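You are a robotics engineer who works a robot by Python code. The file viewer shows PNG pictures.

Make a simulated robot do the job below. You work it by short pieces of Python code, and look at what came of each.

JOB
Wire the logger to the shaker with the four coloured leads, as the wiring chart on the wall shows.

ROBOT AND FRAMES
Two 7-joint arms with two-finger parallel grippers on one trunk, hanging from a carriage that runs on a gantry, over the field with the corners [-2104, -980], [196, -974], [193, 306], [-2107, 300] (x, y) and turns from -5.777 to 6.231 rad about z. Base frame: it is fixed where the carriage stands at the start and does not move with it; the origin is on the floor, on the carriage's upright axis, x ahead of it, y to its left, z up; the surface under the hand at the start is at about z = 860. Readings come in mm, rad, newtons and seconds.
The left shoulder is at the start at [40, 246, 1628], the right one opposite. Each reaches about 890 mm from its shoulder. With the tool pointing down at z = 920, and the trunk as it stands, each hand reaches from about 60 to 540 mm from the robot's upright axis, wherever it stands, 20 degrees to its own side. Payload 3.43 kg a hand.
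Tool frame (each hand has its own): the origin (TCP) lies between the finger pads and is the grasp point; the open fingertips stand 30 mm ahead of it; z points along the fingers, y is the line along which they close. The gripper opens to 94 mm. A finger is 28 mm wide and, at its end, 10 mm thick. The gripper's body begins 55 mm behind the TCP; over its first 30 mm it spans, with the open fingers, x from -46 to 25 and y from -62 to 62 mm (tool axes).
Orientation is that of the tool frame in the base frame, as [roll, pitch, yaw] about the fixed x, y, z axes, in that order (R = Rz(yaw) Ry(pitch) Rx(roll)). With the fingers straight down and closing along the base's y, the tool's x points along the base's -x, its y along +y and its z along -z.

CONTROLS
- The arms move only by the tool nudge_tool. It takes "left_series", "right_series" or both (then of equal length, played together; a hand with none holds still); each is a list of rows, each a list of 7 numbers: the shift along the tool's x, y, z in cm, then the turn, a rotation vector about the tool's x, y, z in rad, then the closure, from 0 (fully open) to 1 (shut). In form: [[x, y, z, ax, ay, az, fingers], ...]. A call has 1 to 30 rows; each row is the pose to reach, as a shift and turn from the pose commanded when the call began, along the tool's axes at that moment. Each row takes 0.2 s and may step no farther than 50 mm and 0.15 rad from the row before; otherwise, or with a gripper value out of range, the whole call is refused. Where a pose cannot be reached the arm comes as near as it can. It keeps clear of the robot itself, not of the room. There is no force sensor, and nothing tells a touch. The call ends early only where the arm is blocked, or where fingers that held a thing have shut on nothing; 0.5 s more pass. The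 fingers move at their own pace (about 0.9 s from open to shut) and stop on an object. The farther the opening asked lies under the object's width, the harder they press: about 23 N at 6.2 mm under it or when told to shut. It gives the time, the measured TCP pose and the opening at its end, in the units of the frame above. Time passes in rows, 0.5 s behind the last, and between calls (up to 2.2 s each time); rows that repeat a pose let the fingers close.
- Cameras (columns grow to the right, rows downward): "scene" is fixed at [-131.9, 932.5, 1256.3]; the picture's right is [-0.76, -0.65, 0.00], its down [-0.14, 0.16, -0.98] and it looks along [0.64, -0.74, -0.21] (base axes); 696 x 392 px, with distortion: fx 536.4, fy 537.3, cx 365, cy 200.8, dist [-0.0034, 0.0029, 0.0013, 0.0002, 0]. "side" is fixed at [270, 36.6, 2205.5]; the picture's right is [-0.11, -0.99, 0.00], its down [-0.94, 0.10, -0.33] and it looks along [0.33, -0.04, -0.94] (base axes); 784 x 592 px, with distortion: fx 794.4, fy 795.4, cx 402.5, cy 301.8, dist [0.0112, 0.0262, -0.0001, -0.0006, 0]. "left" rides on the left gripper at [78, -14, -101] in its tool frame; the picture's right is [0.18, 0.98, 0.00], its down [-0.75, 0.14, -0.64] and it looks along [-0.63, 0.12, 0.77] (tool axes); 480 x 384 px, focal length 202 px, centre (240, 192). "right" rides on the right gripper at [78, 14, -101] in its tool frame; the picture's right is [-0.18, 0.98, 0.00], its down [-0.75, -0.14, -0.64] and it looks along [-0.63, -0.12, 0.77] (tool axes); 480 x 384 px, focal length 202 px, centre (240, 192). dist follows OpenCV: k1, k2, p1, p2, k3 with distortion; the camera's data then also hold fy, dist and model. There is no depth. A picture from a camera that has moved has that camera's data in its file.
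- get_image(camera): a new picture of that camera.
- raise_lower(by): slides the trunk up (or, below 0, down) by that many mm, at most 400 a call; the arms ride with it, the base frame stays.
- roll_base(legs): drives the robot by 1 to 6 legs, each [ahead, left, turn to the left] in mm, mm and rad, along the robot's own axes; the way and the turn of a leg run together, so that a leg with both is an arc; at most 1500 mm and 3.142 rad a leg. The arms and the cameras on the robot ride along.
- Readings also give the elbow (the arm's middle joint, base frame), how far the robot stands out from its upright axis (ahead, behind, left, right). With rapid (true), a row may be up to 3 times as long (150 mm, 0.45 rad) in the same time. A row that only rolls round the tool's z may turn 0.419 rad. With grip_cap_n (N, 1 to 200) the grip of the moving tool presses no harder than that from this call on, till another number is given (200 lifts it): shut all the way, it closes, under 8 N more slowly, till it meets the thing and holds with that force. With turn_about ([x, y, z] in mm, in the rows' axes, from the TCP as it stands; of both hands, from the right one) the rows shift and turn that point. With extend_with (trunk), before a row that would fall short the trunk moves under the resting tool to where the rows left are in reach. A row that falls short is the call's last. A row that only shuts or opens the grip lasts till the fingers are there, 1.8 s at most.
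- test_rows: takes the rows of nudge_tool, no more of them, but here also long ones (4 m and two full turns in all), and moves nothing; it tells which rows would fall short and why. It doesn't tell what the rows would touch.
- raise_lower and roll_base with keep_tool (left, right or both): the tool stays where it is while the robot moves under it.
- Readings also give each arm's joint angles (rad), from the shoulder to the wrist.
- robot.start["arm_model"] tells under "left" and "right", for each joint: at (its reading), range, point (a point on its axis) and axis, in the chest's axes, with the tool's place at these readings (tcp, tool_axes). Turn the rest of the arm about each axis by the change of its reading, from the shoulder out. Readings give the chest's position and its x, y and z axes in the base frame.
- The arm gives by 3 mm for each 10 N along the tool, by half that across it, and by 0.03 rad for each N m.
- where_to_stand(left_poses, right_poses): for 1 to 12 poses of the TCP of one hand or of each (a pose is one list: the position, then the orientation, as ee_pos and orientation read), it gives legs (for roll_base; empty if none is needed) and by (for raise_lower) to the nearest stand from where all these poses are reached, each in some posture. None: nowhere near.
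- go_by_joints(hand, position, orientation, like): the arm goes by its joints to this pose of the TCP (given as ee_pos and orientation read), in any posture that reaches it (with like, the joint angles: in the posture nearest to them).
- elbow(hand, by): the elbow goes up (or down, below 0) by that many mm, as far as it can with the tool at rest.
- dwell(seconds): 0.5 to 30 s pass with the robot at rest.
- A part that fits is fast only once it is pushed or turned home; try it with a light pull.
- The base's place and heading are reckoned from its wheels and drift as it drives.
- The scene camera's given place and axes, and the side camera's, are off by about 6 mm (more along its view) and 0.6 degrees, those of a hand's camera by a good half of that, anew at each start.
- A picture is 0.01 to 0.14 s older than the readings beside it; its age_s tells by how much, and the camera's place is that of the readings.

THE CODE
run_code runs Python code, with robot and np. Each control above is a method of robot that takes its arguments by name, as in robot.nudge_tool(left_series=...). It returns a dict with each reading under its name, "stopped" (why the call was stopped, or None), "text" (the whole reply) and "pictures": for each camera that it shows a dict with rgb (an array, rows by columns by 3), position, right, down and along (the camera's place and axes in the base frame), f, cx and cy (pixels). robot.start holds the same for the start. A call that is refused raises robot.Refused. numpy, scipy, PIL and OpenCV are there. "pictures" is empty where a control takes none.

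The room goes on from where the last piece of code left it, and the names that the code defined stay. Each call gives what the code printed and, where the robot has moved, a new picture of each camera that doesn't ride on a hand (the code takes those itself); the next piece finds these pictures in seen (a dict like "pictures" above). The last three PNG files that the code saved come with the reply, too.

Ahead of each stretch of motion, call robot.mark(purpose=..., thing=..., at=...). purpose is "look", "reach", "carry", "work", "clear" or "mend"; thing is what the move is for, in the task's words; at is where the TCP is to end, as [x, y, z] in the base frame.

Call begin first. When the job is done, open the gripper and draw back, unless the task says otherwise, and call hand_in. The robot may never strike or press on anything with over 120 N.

Request:
begin()

```text
The code runs in /workdir/runs/start0.
clock: 0.0
left_ee_pos: [493.3, 151.3, 1171.2]
left_orientation: [-3.14, -0.001, -3.141]
left_gripper_width: 94.1
left_joint angles: [0.216, -0.044, -0.202, 1.593, 0.009, -1.813, 0.199]
left_elbow: [141.7, 227.3, 1303.6]
right_ee_pos: [430.7, -248.8, 1151.2]
right_orientation: [-3.141, 0.0, 3.141]
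right_gripper_width: 93.7
right_joint angles: [0.026, -0.099, 0.171, 1.784, -0.442, -1.813, 0.262]
right_elbow: [77.8, -215.6, 1290.8]
trunk travel left (down, up): [-781.0, 0.0]
robot x, y, heading: [0.1, 2.3, 0.006]
stands out: [539.0, 94.0, 306.0, 317.0]
chest position: [0.1, -0.2, 1628.1]
chest axes: [[1.0, 0.0, 0.0], [0.0, 1.0, 0.0], [0.0, 0.0, 1.0]]
at 0 s; pictures: scene, side
```

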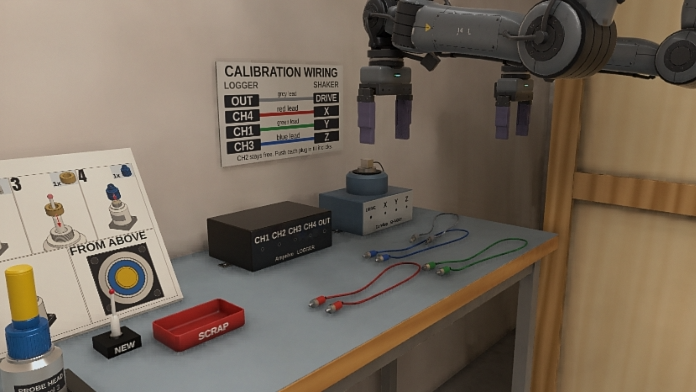

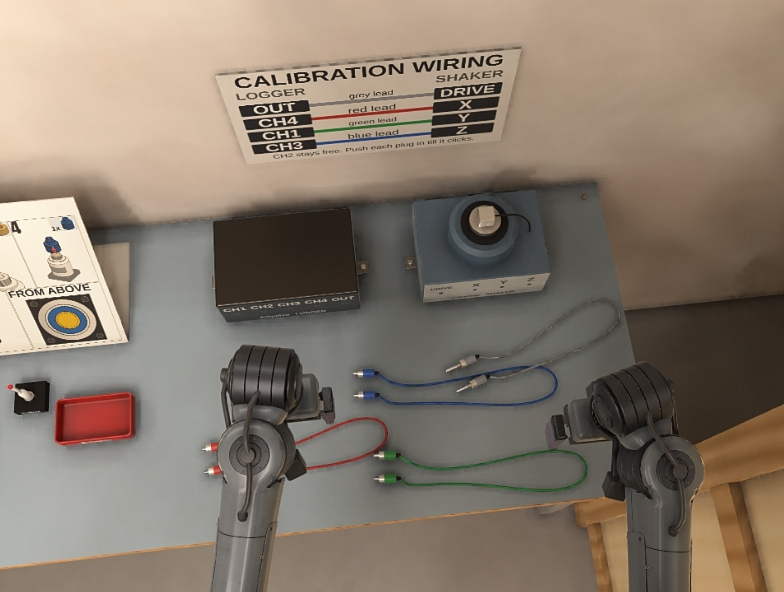

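```python
from PIL import Image
import cv2, json
print(robot.start.keys())
print(robot.start['text'])
print(robot.start['arm_model'])
P={}
for c in ['scene','side','left','right']:
    r=robot.get_image(camera=c)
    P[c]=r['pictures'][c]
    print(c,{k:v for k,v in P[c].items() if k!='rgb'})
def sv(p,name,box=None,s=3):
    im=Image.fromarray(p['rgb'] if isinstance(p,dict) else p)
    if box: im=im.crop(box)
    im=im.resize((int(im.width*s),int(im.height*s)),Image.LANCZOS); im.save(name)
sv(P['scene'],'a.png',(190,40,560,330),4)
sv(P['left'],'b.png',None,2)
sv(P['right'],'c.png',None,2)
```

```text
dict_keys(['stopped', 'text', 'clock', 'left_ee_pos', 'left_orientation', 'left_gripper_width', 'left_joint angles', 'left_elbow', 'right_ee_pos', 'right_orientation', 'right_gripper_width', 'right_joint angles', 'right_elbow', 'trunk travel left (down, up)', 'robot x, y, heading', 'stands out', 'chest position', 'chest axes', 'pictures', 'arm_model'])
clock: 0.0
left_ee_pos: [493.3, 151.3, 1171.2]
left_orientation: [-3.14, -0.001, -3.141]
left_gripper_width: 94.1
left_joint angles: [0.216, -0.044, -0.202, 1.593, 0.009, -1.813, 0.199]
left_elbow: [141.7, 227.3, 1303.6]
right_ee_pos: [430.7, -248.8, 1151.2]
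right_orientation: [-3.141, 0.0, 3.141]
right_gripper_width: 93.7
right_joint angles: [0.026, -0.099, 0.171, 1.784, -0.442, -1.813, 0.262]
right_elbow: [77.8, -215.6, 1290.8]
trunk travel left (down, up): [-781.0, 0.0]
robot x, y, heading: [0.1, 2.3, 0.006]
stands out: [539.0, 94.0, 306.0, 317.0]
chest position: [0.1, -0.2, 1628.1]
chest axes: [[1.0, 0.0, 0.0], [0.0, 1.0, 0.0], [0.0, 0.0, 1.0]]
{'left': {'at': [0.21607, -0.04294, -0.20298, 1.59349, 0.00925, -1.81357, 0.19844], 'range': [[-1.15192, 2.96706], [-0.40143, 2.56563], [-2.56563, 2.56563], [0.03491, 2.51327], [-1.46608, 1.46608], [-2.00713, 2.00713], [-3.00197, 3.00197]], 'point': [[40.0, 173.2, 0.0], [40.0, 246.2, 0.0], [61.8, 241.8, -99.2], [142.4, 225.4, -323.8], [418.6, 167.1, -286.0], [493.0, 152.2, -267.2], [493.0, 152.2, -322.2]], 'axis': [[0.0, -1.0, 0.0], [0.9767, 0.0, 0.2144], [-0.2142, 0.0429, 0.9758], [-0.2059, -0.9786, -0.0022], [-0.2358, 0.0474, 0.9706], [-0.1971, -0.9804, 0.0], [-0.0001, 0.0, 1.0]], 'slides': [False, False, False, False, False, False, False], 'tcp': [493.0, 152.2, -457.2], 'tool_axes': [[-1.0, 0.0, -0.0001], [0.0, 1.0, 0.0], [0.0001, 0.0, -1.0]]}, 'right': {'at': [0.02548, -0.10018, 0.17052, 1.7832, -0.44192, -1.81375, 0.26145], 'range': [[-1.15192, 2.96706], [-0.40143, 2.56563], [-2.56563, 2.56563], [0.03491, 2.51327], [-1.46608, 1.46608], [-2.00713, 2.00713], [-3.00197, 3.00197]], 'point': [[40.0, -173.2, 0.0], [40.0, -246.2, 0.0], [42.6, -236.0, -101.1], [79.4, -217.6, -336.7], [357.8, -268.3, -305.5], [431.1, -248.7, -286.7], [431.1, -248.7, -341.7]], 'axis': [[0.0, -1.0, 0.0], [-0.9997, 0.0, -0.0254], [0.0253, 0.1, -0.9947], [-0.1672, -0.9806, -0.1028], [0.2324, 0.0622, -0.9706], [0.2586, -0.966, 0.0001], [0.0001, 0.0, -1.0]], 'slides': [False, False, False, False, False, False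, False], 'tcp': [431.1, -248.7, -476.7], 'tool_axes': [[-1.0, -0.0001, -0.0001], [-0.0001, 1.0, 0.0], [0.0001, 0.0, -1.0]]}}
scene {'position': array([-131.9,  932.5, 1256.3]), 'right': array([-0.7582, -0.652 ,  0.    ]), 'down': array([-0.1378,  0.1602, -0.9774]), 'along': array([ 0.6373, -0.7411, -0.2113]), 'f': 536.4, 'cx': 365.0, 'cy': 200.8, 'fy': 537.3, 'dist': array([-0.0034,  0.0029,  0.0013,  0.0002,  0.    ]), 'model': 'radial', 'age_s': 0.032}
side {'position': array([ 270. ,   36.6, 2205.5]), 'right': array([-0.1076, -0.9942,  0.    ]), 'down': array([-0.9387,  0.1016, -0.3295]), 'along': array([ 0.3276, -0.0355, -0.9442]), 'f': 794.4, 'cx': 402.5, 'cy': 301.8, 'fy': 795.4, 'dist': array([ 0.0112,  0.0262, -0.0001, -0.0006,  0.    ]), 'model': 'radial', 'age_s': 0.034}
left {'position': array([ 414.7,  138. , 1269.5]), 'right': array([-1.843e-01,  9.829e-01,  1.000e-04]), 'down': array([0.7542, 0.1415, 0.6413]), 'along': array([ 0.6303,  0.1183, -0.7673]), 'f': 202.2, 'cx': 240.0, 'cy': 192.0, 'age_s': 0.035}
right {'position': array([ 352. , -236.5, 1252.7]), 'right': array([1.856e-01, 9.826e-01, 2.000e-04]), 'down': array([ 0.7534, -0.1424,  0.6421]), 'along': array([ 0.6309, -0.1191, -0.7667]), 'f': 202.2, 'cx': 240.0, 'cy': 192.0, 'age_s': 0.037}
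at 0 s; pictures: a.png, b.png, c.png
```

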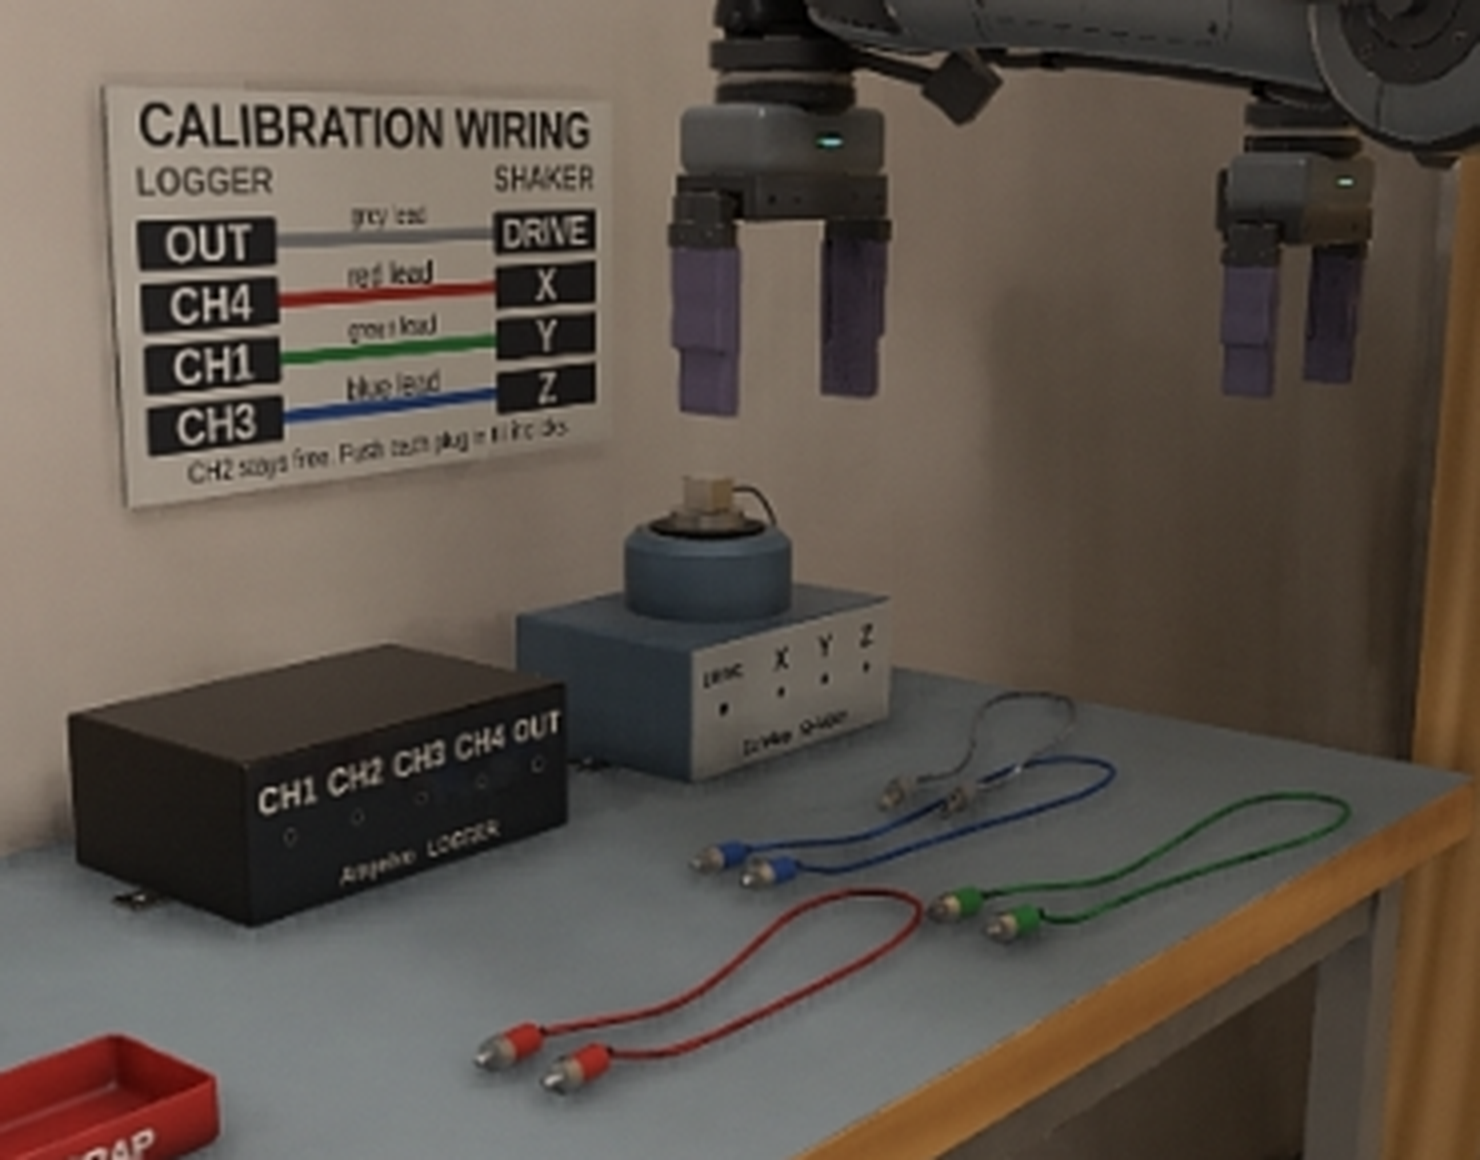

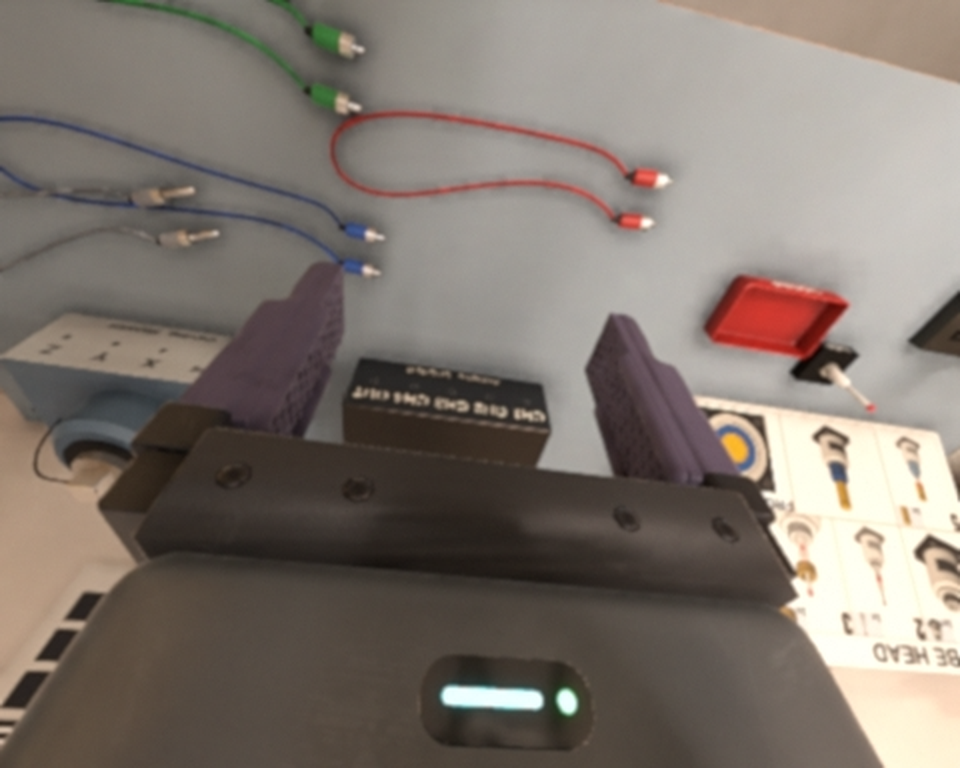

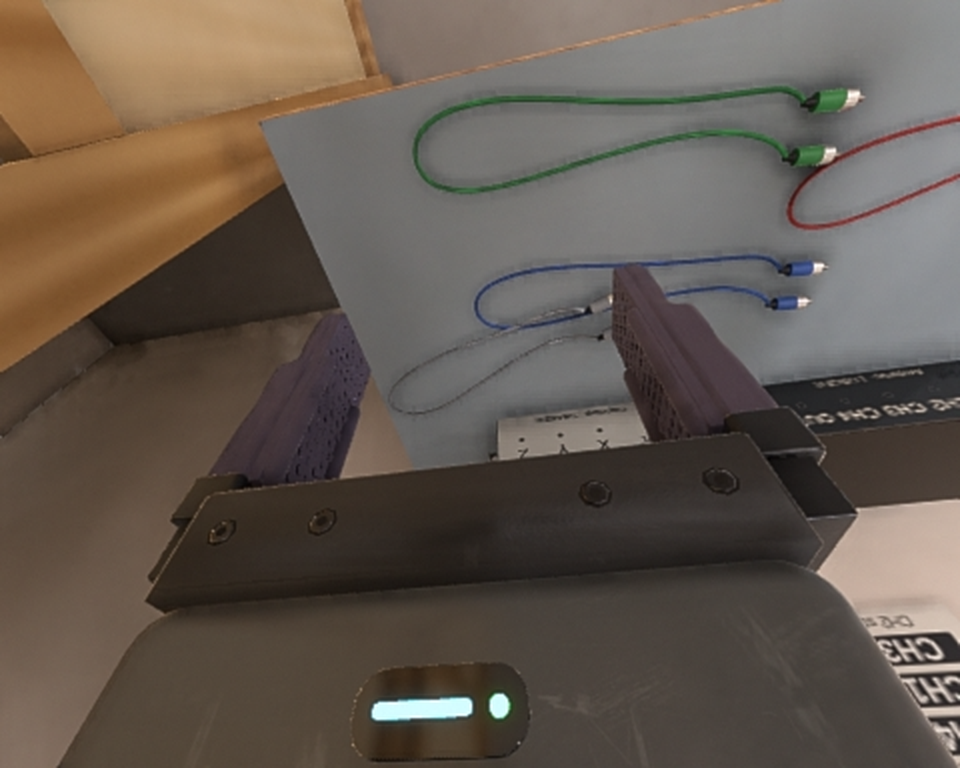

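```python
def avg(c,n=8):
    acc=None
    for i in range(n):
        p=robot.get_image(camera=c)['pictures'][c]
        a=p['rgb'].astype(float)
        acc=a if acc is None else acc+a
    q=dict(p); q['rgb']=np.clip(acc/n+0.5,0,255).astype(np.uint8); q['f32']=acc/n
    return q
p1=robot.get_image(camera='side'); print(p1['text'])
print(np.abs(p1['pictures']['side']['rgb'].astype(float)-P['side']['rgb']).mean())
A0={c:avg(c,6) for c in ['scene','side','left','right']}
sv(A0['side'],'a.png',(200,180,570,340),4)
sv(A0['side'],'b.png',(330,280,650,510),4.5)
sv(A0['side'],'c.png',(200,30,540,180),4)
print(robot.get_image(camera='side')['text'])
```

```text
taken
0.8010879182754183
taken
at 0 s; pictures: a.png, b.png, c.png
```

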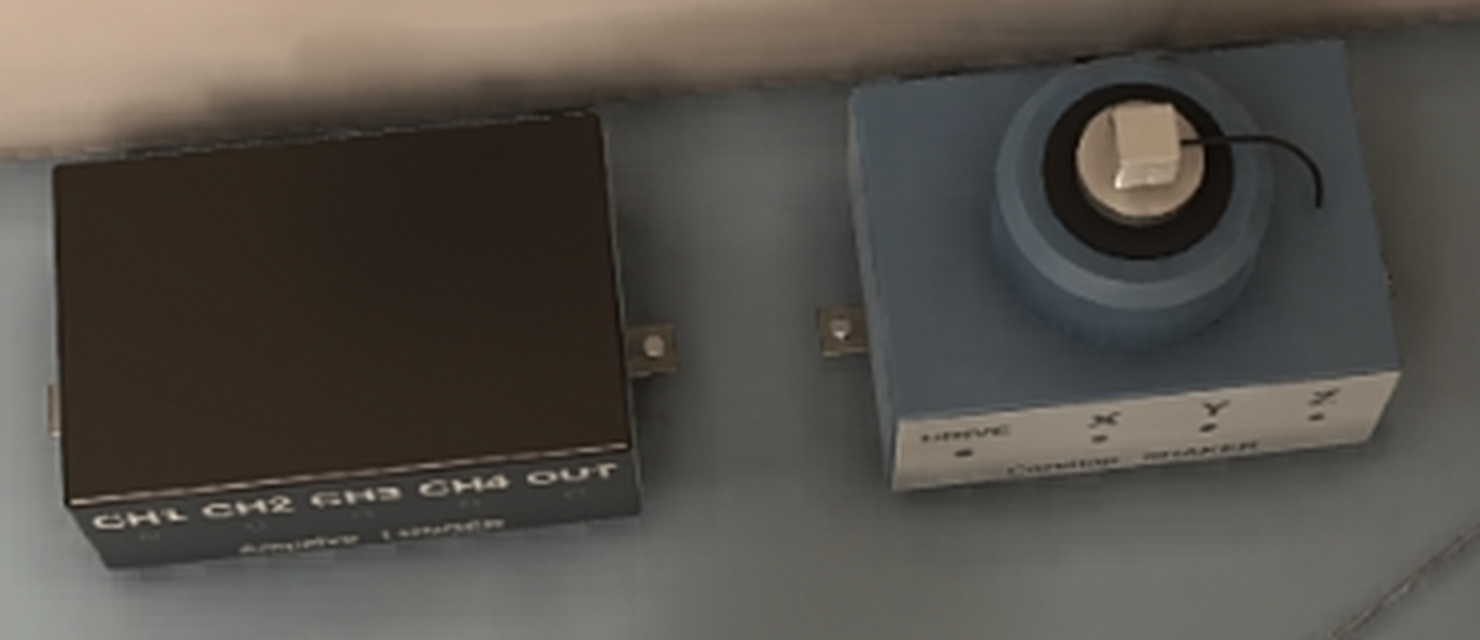

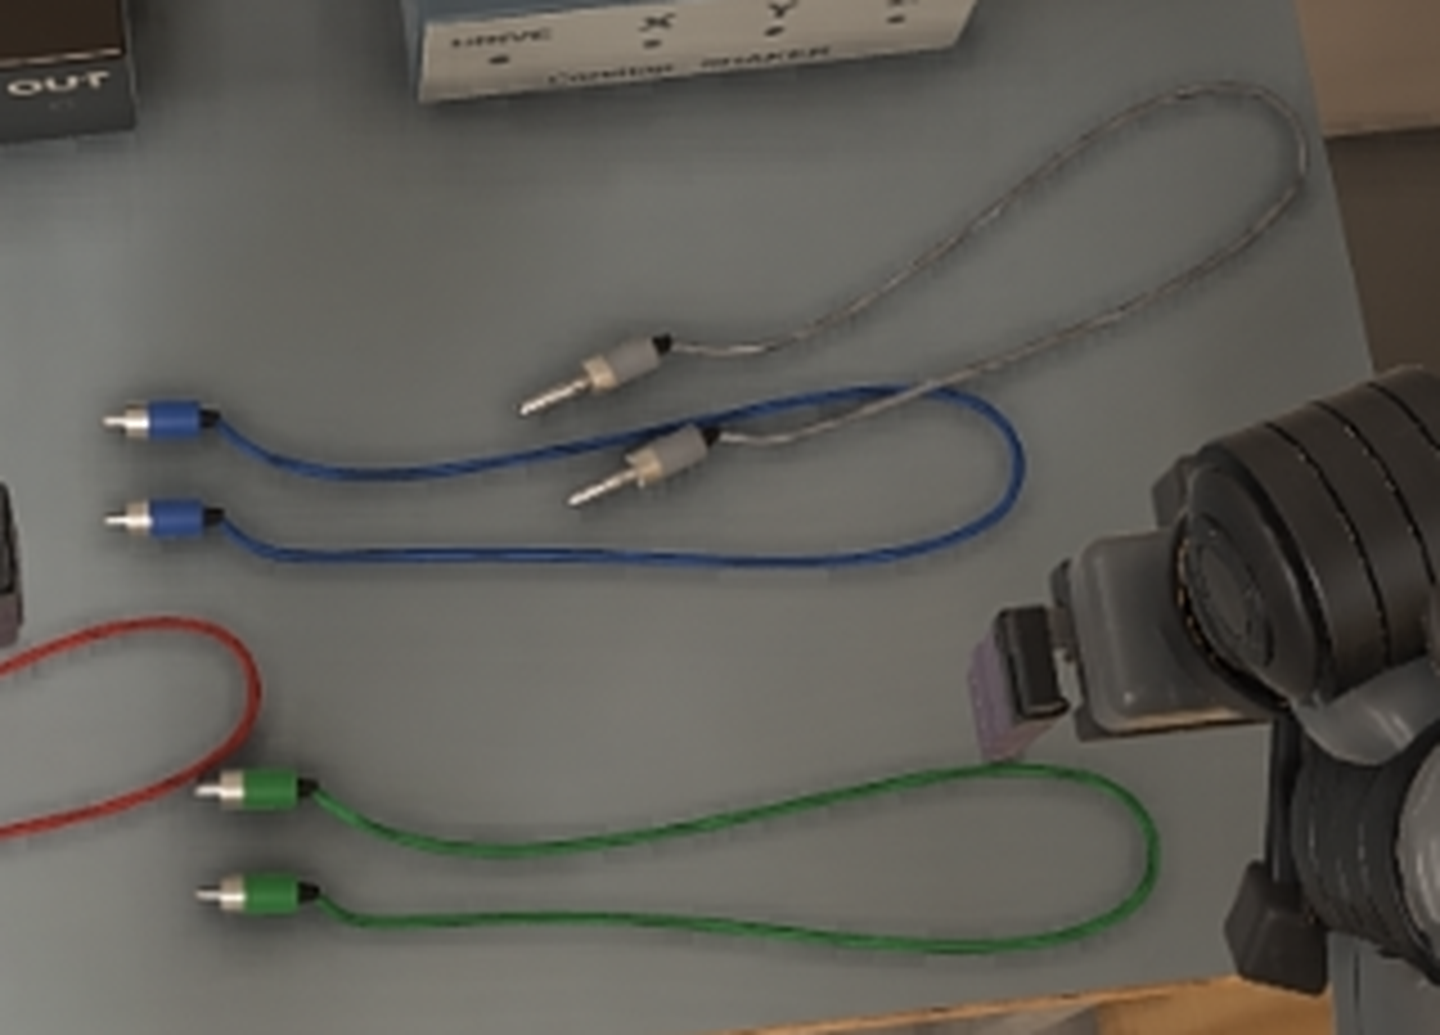

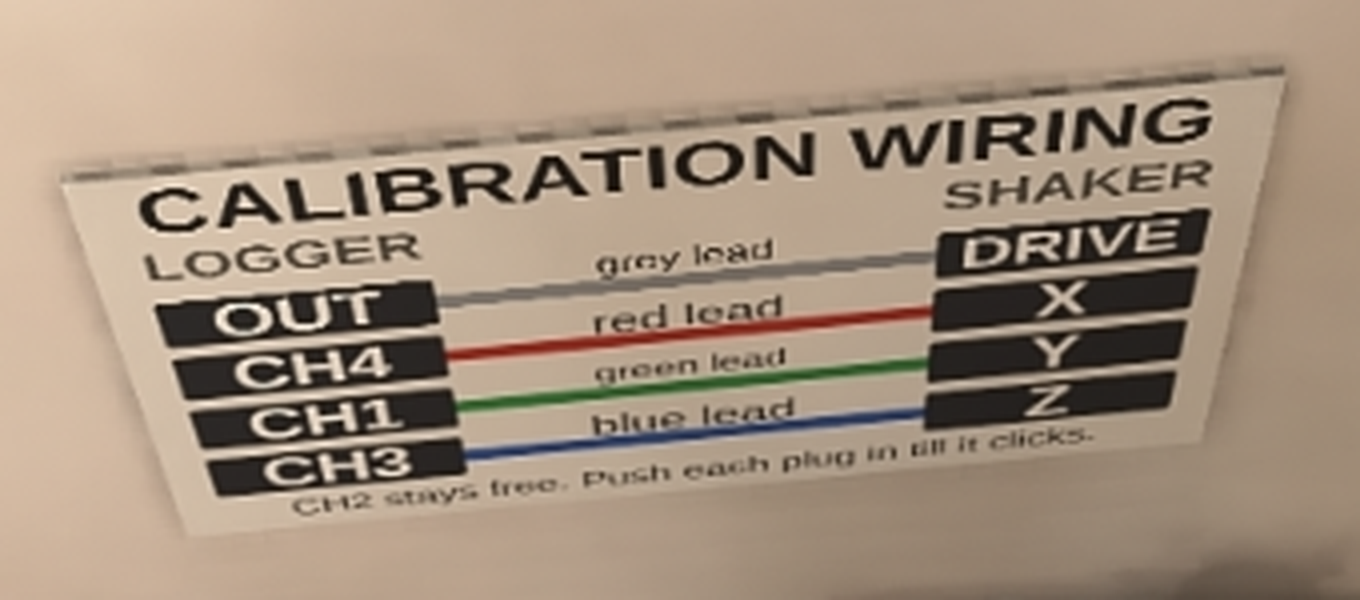

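```python
from scipy.spatial.transform import Rotation as Rot
from scipy.optimize import least_squares
np.set_printoptions(precision=3,suppress=True,linewidth=160)
class Cam:
    def __init__(s,p=None):
        if p is None: return
        s.t=np.array(p['position'],float)
        R=np.array([p['right'],p['down'],p['along']],float).T
        u,_,vt=np.linalg.svd(R); s.R=u@vt
        s.K=np.array([[p['f'],0,p['cx']],[0,p.get('fy',p['f']),p['cy']],[0,0,1.]])
        s.d=np.array(p.get('dist',np.zeros(5)),float)
    def mod(s,x):
        c=Cam(); c.K=s.K; c.d=s.d
        c.t=s.t+s.R@x[:3]; c.R=s.R@Rot.from_rotvec(x[3:6]).as_matrix(); return c
    def proj(s,X):
        X=np.asarray(X,float); one=X.ndim==1
        Y=(np.atleast_2d(X)-s.t)@s.R
        x=Y[:,0]/Y[:,2]; y=Y[:,1]/Y[:,2]; r2=x*x+y*y
        k1,k2,p1,p2,k3=s.d
        f=1+k1*r2+k2*r2**2+k3*r2**3
        xd=x*f+2*p1*x*y+p2*(r2+2*x*x); yd=y*f+p1*(r2+2*y*y)+2*p2*x*y
        o=np.c_[s.K[0,0]*xd+s.K[0,2],s.K[1,1]*yd+s.K[1,2]]
        return o[0] if one else o
    def ray(s,uv):
        q=cv2.undistortPoints(np.array([[uv]],float),s.K,s.d)[0,0]
        v=s.R@np.array([q[0],q[1],1]); return v/np.linalg.norm(v)
    def plane(s,uv,z,ax=2):
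        v=s.ray(uv); return s.t+v*(z-s.t[ax])/v[ax]
def tri(obs):
    A=np.zeros((3,3));b=np.zeros(3)
    for c,uv in obs:
        v=c.ray(uv);M=np.eye(3)-np.outer(v,v);A+=M;b+=M@c.t
    X=np.linalg.solve(A,b)
    return X,[c.proj(X)-uv for c,uv in obs]
C0={k:Cam(P[k]) for k in P}
sc=dict(LTL=(249,766),LTR=(567,683),LBL=(250,927),LBR=(567,822),LbL=(69,716),LbR=(392,644),CH1=(290,836),CH2=(357,816),CH3=(421,798),CH4=(481,780),OUT=(538,763),STL=(692,651),STR=(888,597),SBL=(693,781),SBR=(888,717),SbL=(517,615),DRIVE=(723,709),X=(781,692),Y=(824,679),Z=(866,666))
sd=dict(LTL=(68,503),LTR=(629,444),LBL=(108,569),LBR=(638,512),LbL=(54,167),LbR=(600,113),CH1=(150,535),CH2=(256,524),CH3=(362,513),CH4=(469,502),OUT=(575,491),STL=(897,421),STR=(1399,371),SBL=(894,490),SBR=(1369,440),SbL=(853,90),DRIVE=(964,453),X=(1100,439),Y=(1208,428),Z=(1316,417))
sc={k:np.array(v)/4+(190,40) for k,v in sc.items()}
sd={k:np.array(v)/4+(200,180) for k,v in sd.items()}
for k in sc:
    X,e=tri([(C0['scene'],sc[k]),(C0['side'],sd[k])]); print(k,X,np.array(e).ravel())
pl=dict(b1t=(104,422),b1e=(220,419),b2t=(106,520),b2e=(223,516),g1t=(195,790),g1e=(316,788),g2t=(196,895),g2e=(320,892),y1t=(520,411),y1e=(671,341),y2t=(568,503),y2e=(718,432))
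for k,v in pl.items():
    sd[k]=np.array(v)/4.5+(330,280); print(k,C0['side'].plane(sd[k],867))
sv(A0['scene'],'a.png',(295,205,545,325),6)
sv(A0['left'],'b.png',(0,0,360,230),4)
sv(A0['right'],'c.png',(180,20,480,250),5)
```

```text
LTL [722.618 291.719 968.811] [-1.5   -0.526  1.497  1.25 ]
LTR [723.311  60.915 969.937] [-1.102 -0.317  1.13   1.159]
LBL [722.611 294.119 883.752] [-0.842 -0.272  0.786  0.678]
LBR [722.888  62.014 885.761] [-0.822 -0.225  0.793  0.831]
LbL [875.817 293.776 969.548] [-0.722 -0.281  0.792  0.607]
LbR [875.303  60.438 971.416] [-0.593 -0.199  0.67   0.628]
CH1 [721.147 267.53  926.213] [-0.889 -0.293  0.859  0.749]
CH2 [721.083 222.682 926.635] [-0.848 -0.271  0.825  0.751]
CH3 [720.991 177.616 926.597] [-0.915 -0.282  0.894  0.848]
CH4 [721.048 132.234 926.921] [-0.808 -0.24   0.795  0.783]
OUT [720.964  87.039 927.353] [-0.785 -0.224  0.776  0.791]
STL [721.874 -49.895 970.453] [-0.74  -0.188  0.771  0.846]
STR [ 721.491 -258.969  973.512] [-0.166 -0.032  0.182  0.215]
SBL [721.    -50.355 886.794] [-0.573 -0.14   0.563  0.629]
SBR [ 721.753 -261.166  887.595] [-0.34  -0.065  0.353  0.425]
SbL [873.738 -48.272 973.351] [-0.467 -0.143  0.535  0.537]
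DRIVE [720.466 -79.221 927.947] [-0.481 -0.115  0.489  0.549]
X [ 720.278 -137.853  928.385] [-0.499 -0.112  0.514  0.592]
Y [ 720.261 -184.351  928.826] [-0.422 -0.089  0.439  0.514]
Z [ 719.815 -230.958  929.801] [-0.446 -0.089  0.47   0.559]
b1t [612.664  85.397 867.   ]
b1e [609.035  40.961 867.   ]
b2t [574.457  87.968 867.   ]
b2e [571.192  43.527 867.   ]
g1t [469.429  63.98  867.   ]
g1e [465.311  19.233 867.   ]
g2t [431.331  67.252 867.   ]
g2e [427.483  21.801 867.   ]
y1t [599.745 -74.12  867.   ]
y1e [ 621.07  -135.769  867.   ]
y2t [562.034 -87.811 867.   ]
y2e [ 583.353 -148.685  867.   ]
at 0 s; pictures: a.png, b.png, c.png
```

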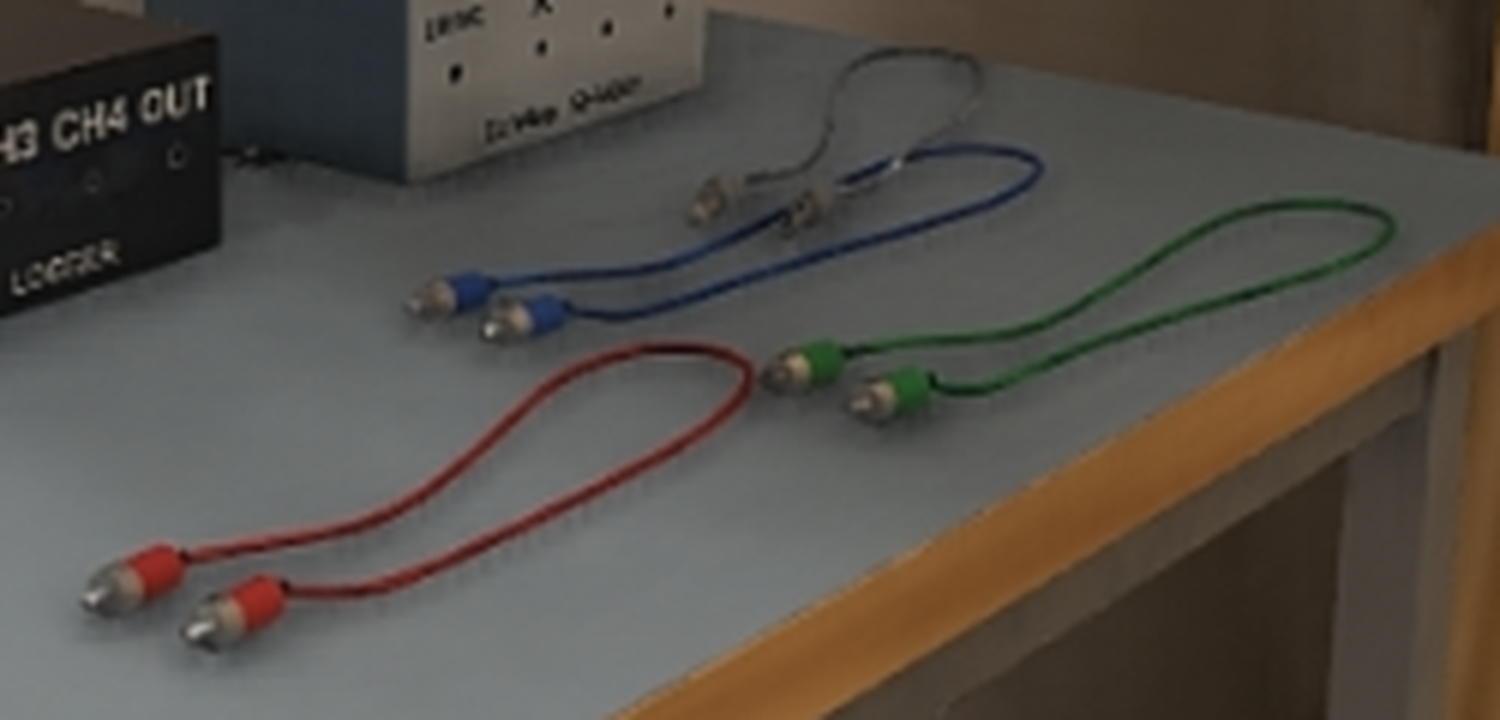

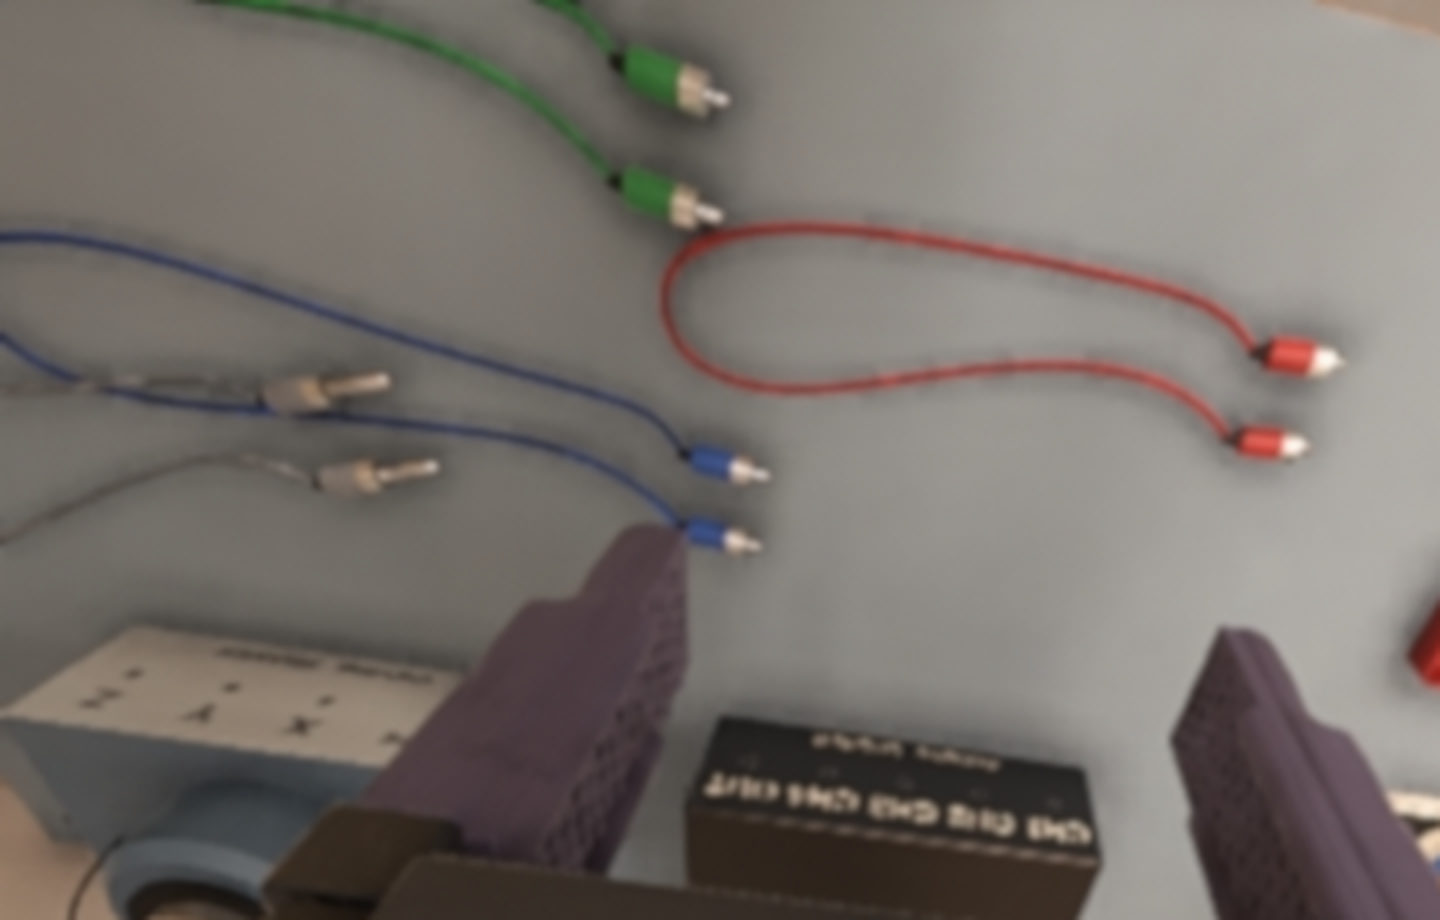

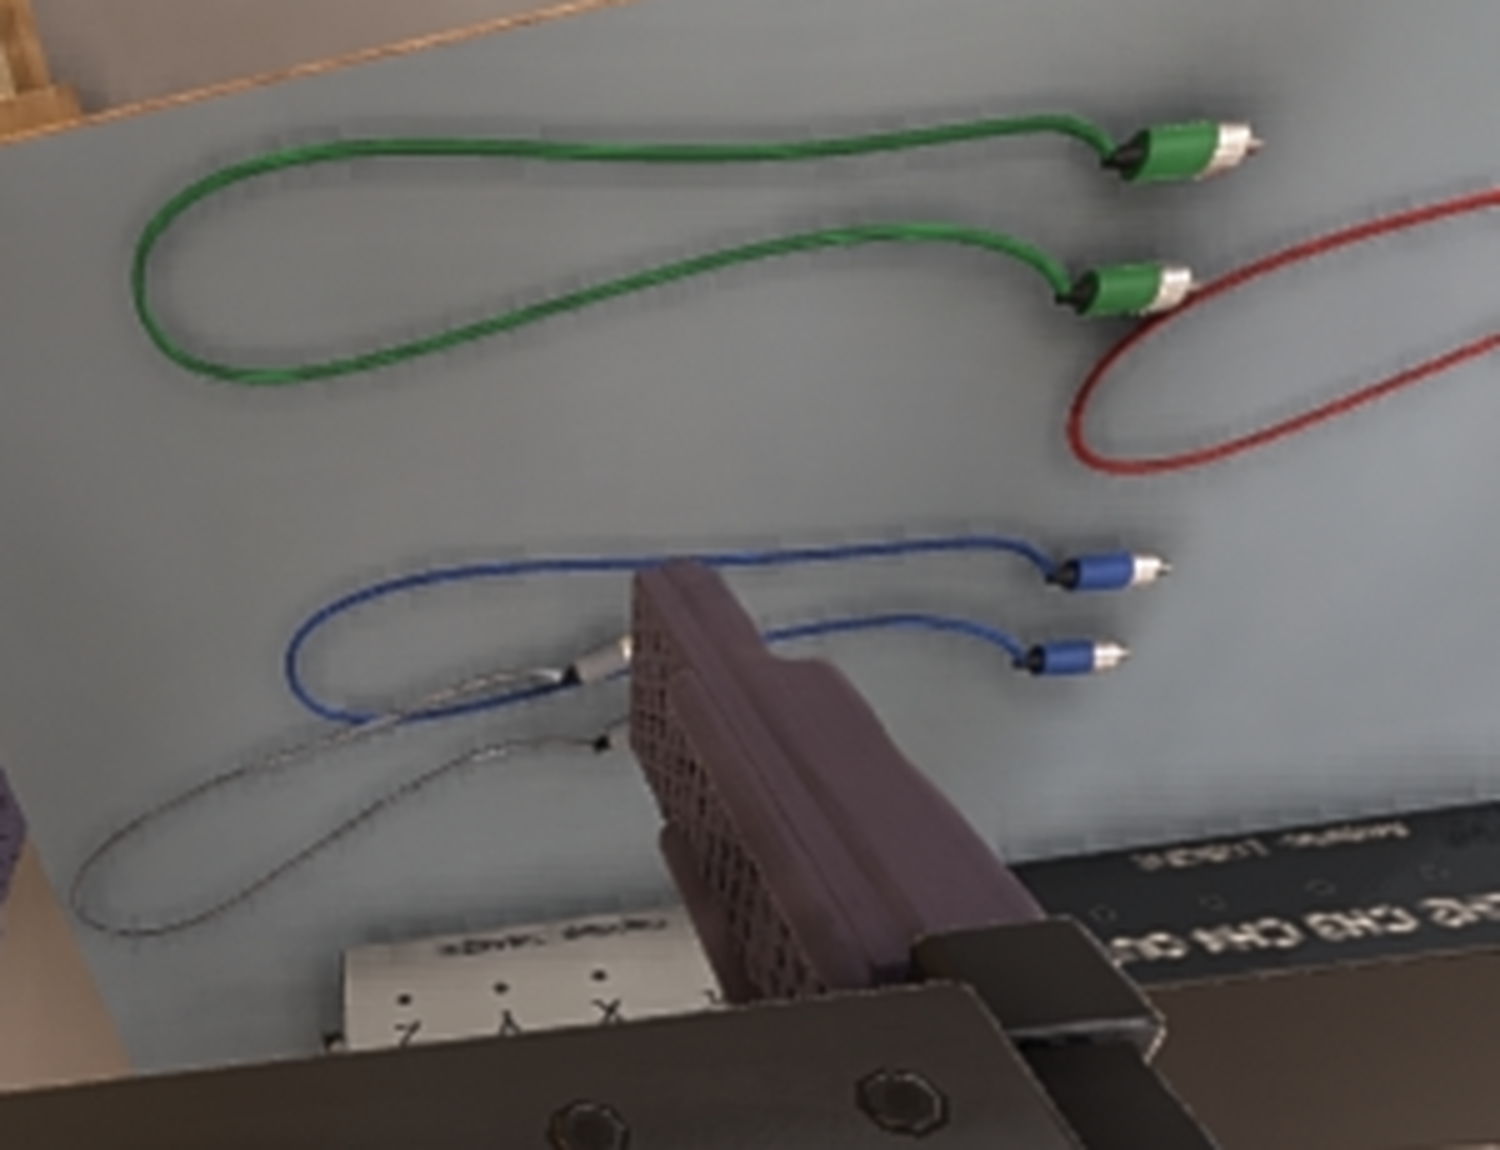

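```python
def add(d,src,o,s):
    for k,v in src.items(): d[k]=np.array(v,float)/s+o
add(sc,dict(b1t=(407,305),b2t=(485,329),g1t=(766,376),g2t=(853,404),r1t=(88,600),r2t=(187,632),b1e=(497,283),b2e=(572,308),g1e=(852,352),g2e=(936,378),r1e=(188,556),r2e=(290,587)),(295,205),6)
lf={};rt={}
add(lf,dict(g2t=(729,100),g2e=(612,58),g1t=(722,216),g1e=(610,180),b2t=(771,476),b2e=(682,452),b1t=(762,547),b1e=(678,524),y2t=(389,380),y2e=(256,403),y1t=(438,466),y1e=(312,483),r2t=(1348,362),r2e=(1254,353),r1t=(1314,448),r1e=(1226,438),Z=(133,674),Y=(231,687),X=(326,700),SBR=(132,626),LBR=(722,716),LBL=(1086,768),LTR=(688,805),LTL=(1101,860),OUT=(750,761),CH4=(828,772),CH3=(905,782),CH2=(980,793),CH1=(1054,803)),(0,0),4)
add(rt,dict(g2t=(1265,143),g2e=(1108,161),g1e=(1062,296),b2t=(1171,567),b2e=(1051,577),b1t=(1131,653),b1e=(1018,661),y2e=(562,679),y1e=(595,745),Z=(404,999),Y=(501,987),X=(599,975),SBR=(345,950),OUT=(1103,913),CH4=(1212,900),CH3=(1321,887),CH2=(1434,872)),(180,20),5)
OB={'scene':sc,'side':sd,'left':lf,'right':rt}
names=[k for k in set().union(*OB.values()) if sum(k in o for o in OB.values())>1]; names.sort()
X0=np.array([tri([(C0[c],OB[c][k]) for c in OB if k in OB[c]])[0] for k in names])
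cs=list(OB)
def res(x):
    r=[];X=dict(zip(names,x[24:].reshape(-1,3)))
    for i,c in enumerate(cs):
        p=x[6*i:6*i+6];cam=C0[c].mod(p)
        ks=[k for k in OB[c] if k in X]
        w=np.array([0.7 if k[0] in 'bgry' else 0.35 for k in ks])[:,None]
        r+=list(((cam.proj(np.array([X[k] for k in ks]))-np.array([OB[c][k] for k in ks]))/w).ravel())
        s=[4,4,8,.007,.007,.007] if i<2 else [2,2,3,.004,.004,.004]
        r+=list(p/s)
    for grp in (['CH1','CH2','CH3','CH4','OUT'],['DRIVE','X','Y','Z'],['LBL','LBR','SBL','SBR'],['LTL','LTR','LbL','LbR'],['STL','STR','SbL'],['b1t','b2t','g1t','g2t','r1t','r2t']):
        z=np.array([X[k][2] for k in grp]); r+=list((z-z.mean())/0.4)
    return np.array(r)
s=least_squares(res,np.r_[np.zeros(24),X0.ravel()],x_scale='jac')
print(s.cost,len(s.fun)); print(s.x[:24].reshape(4,6))
W=dict(zip(names,s.x[24:].reshape(-1,3)))
for k in names: print(k,W[k])
C1={c:C0[c].mod(s.x[6*i:6*i+6]) for i,c in enumerate(cs)}
def gam(a,g=0.6): return (255*(np.clip(a,0,255)/255.)**g).astype(np.uint8)
sv(gam(A0['scene']['f32']),'a.png',(330,20,550,220),6)
sv(gam(A0['right']['f32']),'b.png',(60,120,440,320),4)
sv(gam(A0['left']['f32']),'c.png',(40,120,420,320),4)
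```

```text
31.82254826561041 270
[[-6.89   2.754  2.695 -0.01   0.005 -0.002]
 [ 3.106  1.315 -1.319  0.004  0.008 -0.002]
 [-1.553  1.376 -2.873 -0.001  0.007 -0.001]
 [ 0.827 -1.948 -0.374  0.003  0.002 -0.005]]
CH1 [732.476 257.953 905.759]
CH2 [732.658 212.136 905.752]
CH3 [732.779 166.197 905.696]
CH4 [732.814 120.186 905.803]
DRIVE [732.893 -95.813 905.366]
LBL [734.182 284.592 863.087]
LBR [735.467  48.397 863.211]
LTL [733.89  282.846 948.945]
LTR [735.073  48.407 948.791]
LbL [889.682 284.66  948.892]
LbR [890.694  46.911 948.946]
OUT [732.982  74.093 905.732]
SBL [733.669 -66.694 863.202]
SBR [ 734.718 -282.575  863.207]
STL [733.999 -65.15  949.673]
STR [ 734.539 -280.117  949.872]
SbL [889.84  -64.349 949.892]
X [ 732.967 -156.085  905.364]
Y [ 733.115 -203.893  905.382]
Z [ 733.259 -252.001  905.451]
b1e [611.462  25.964 867.616]
b1t [615.279  70.573 869.386]
b2e [573.589  28.814 867.185]
b2t [576.764  73.168 869.401]
g1e [467.526   3.862 867.641]
g1t [471.464  48.868 869.43 ]
g2e [429.655   7.081 867.358]
g2t [433.355  51.913 869.462]
r1e [516.344 289.656 867.782]
r1t [512.757 333.892 869.383]
r2e [477.944 286.762 867.97 ]
r2t [474.312 331.478 869.42 ]
y1e [ 622.71  -151.125  869.58 ]
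y1t [602.983 -89.525 866.893]
y2e [ 585.759 -164.446  869.79 ]
y2t [ 565.227 -103.275  866.742]
at 0 s; pictures: a.png, b.png, c.png
```

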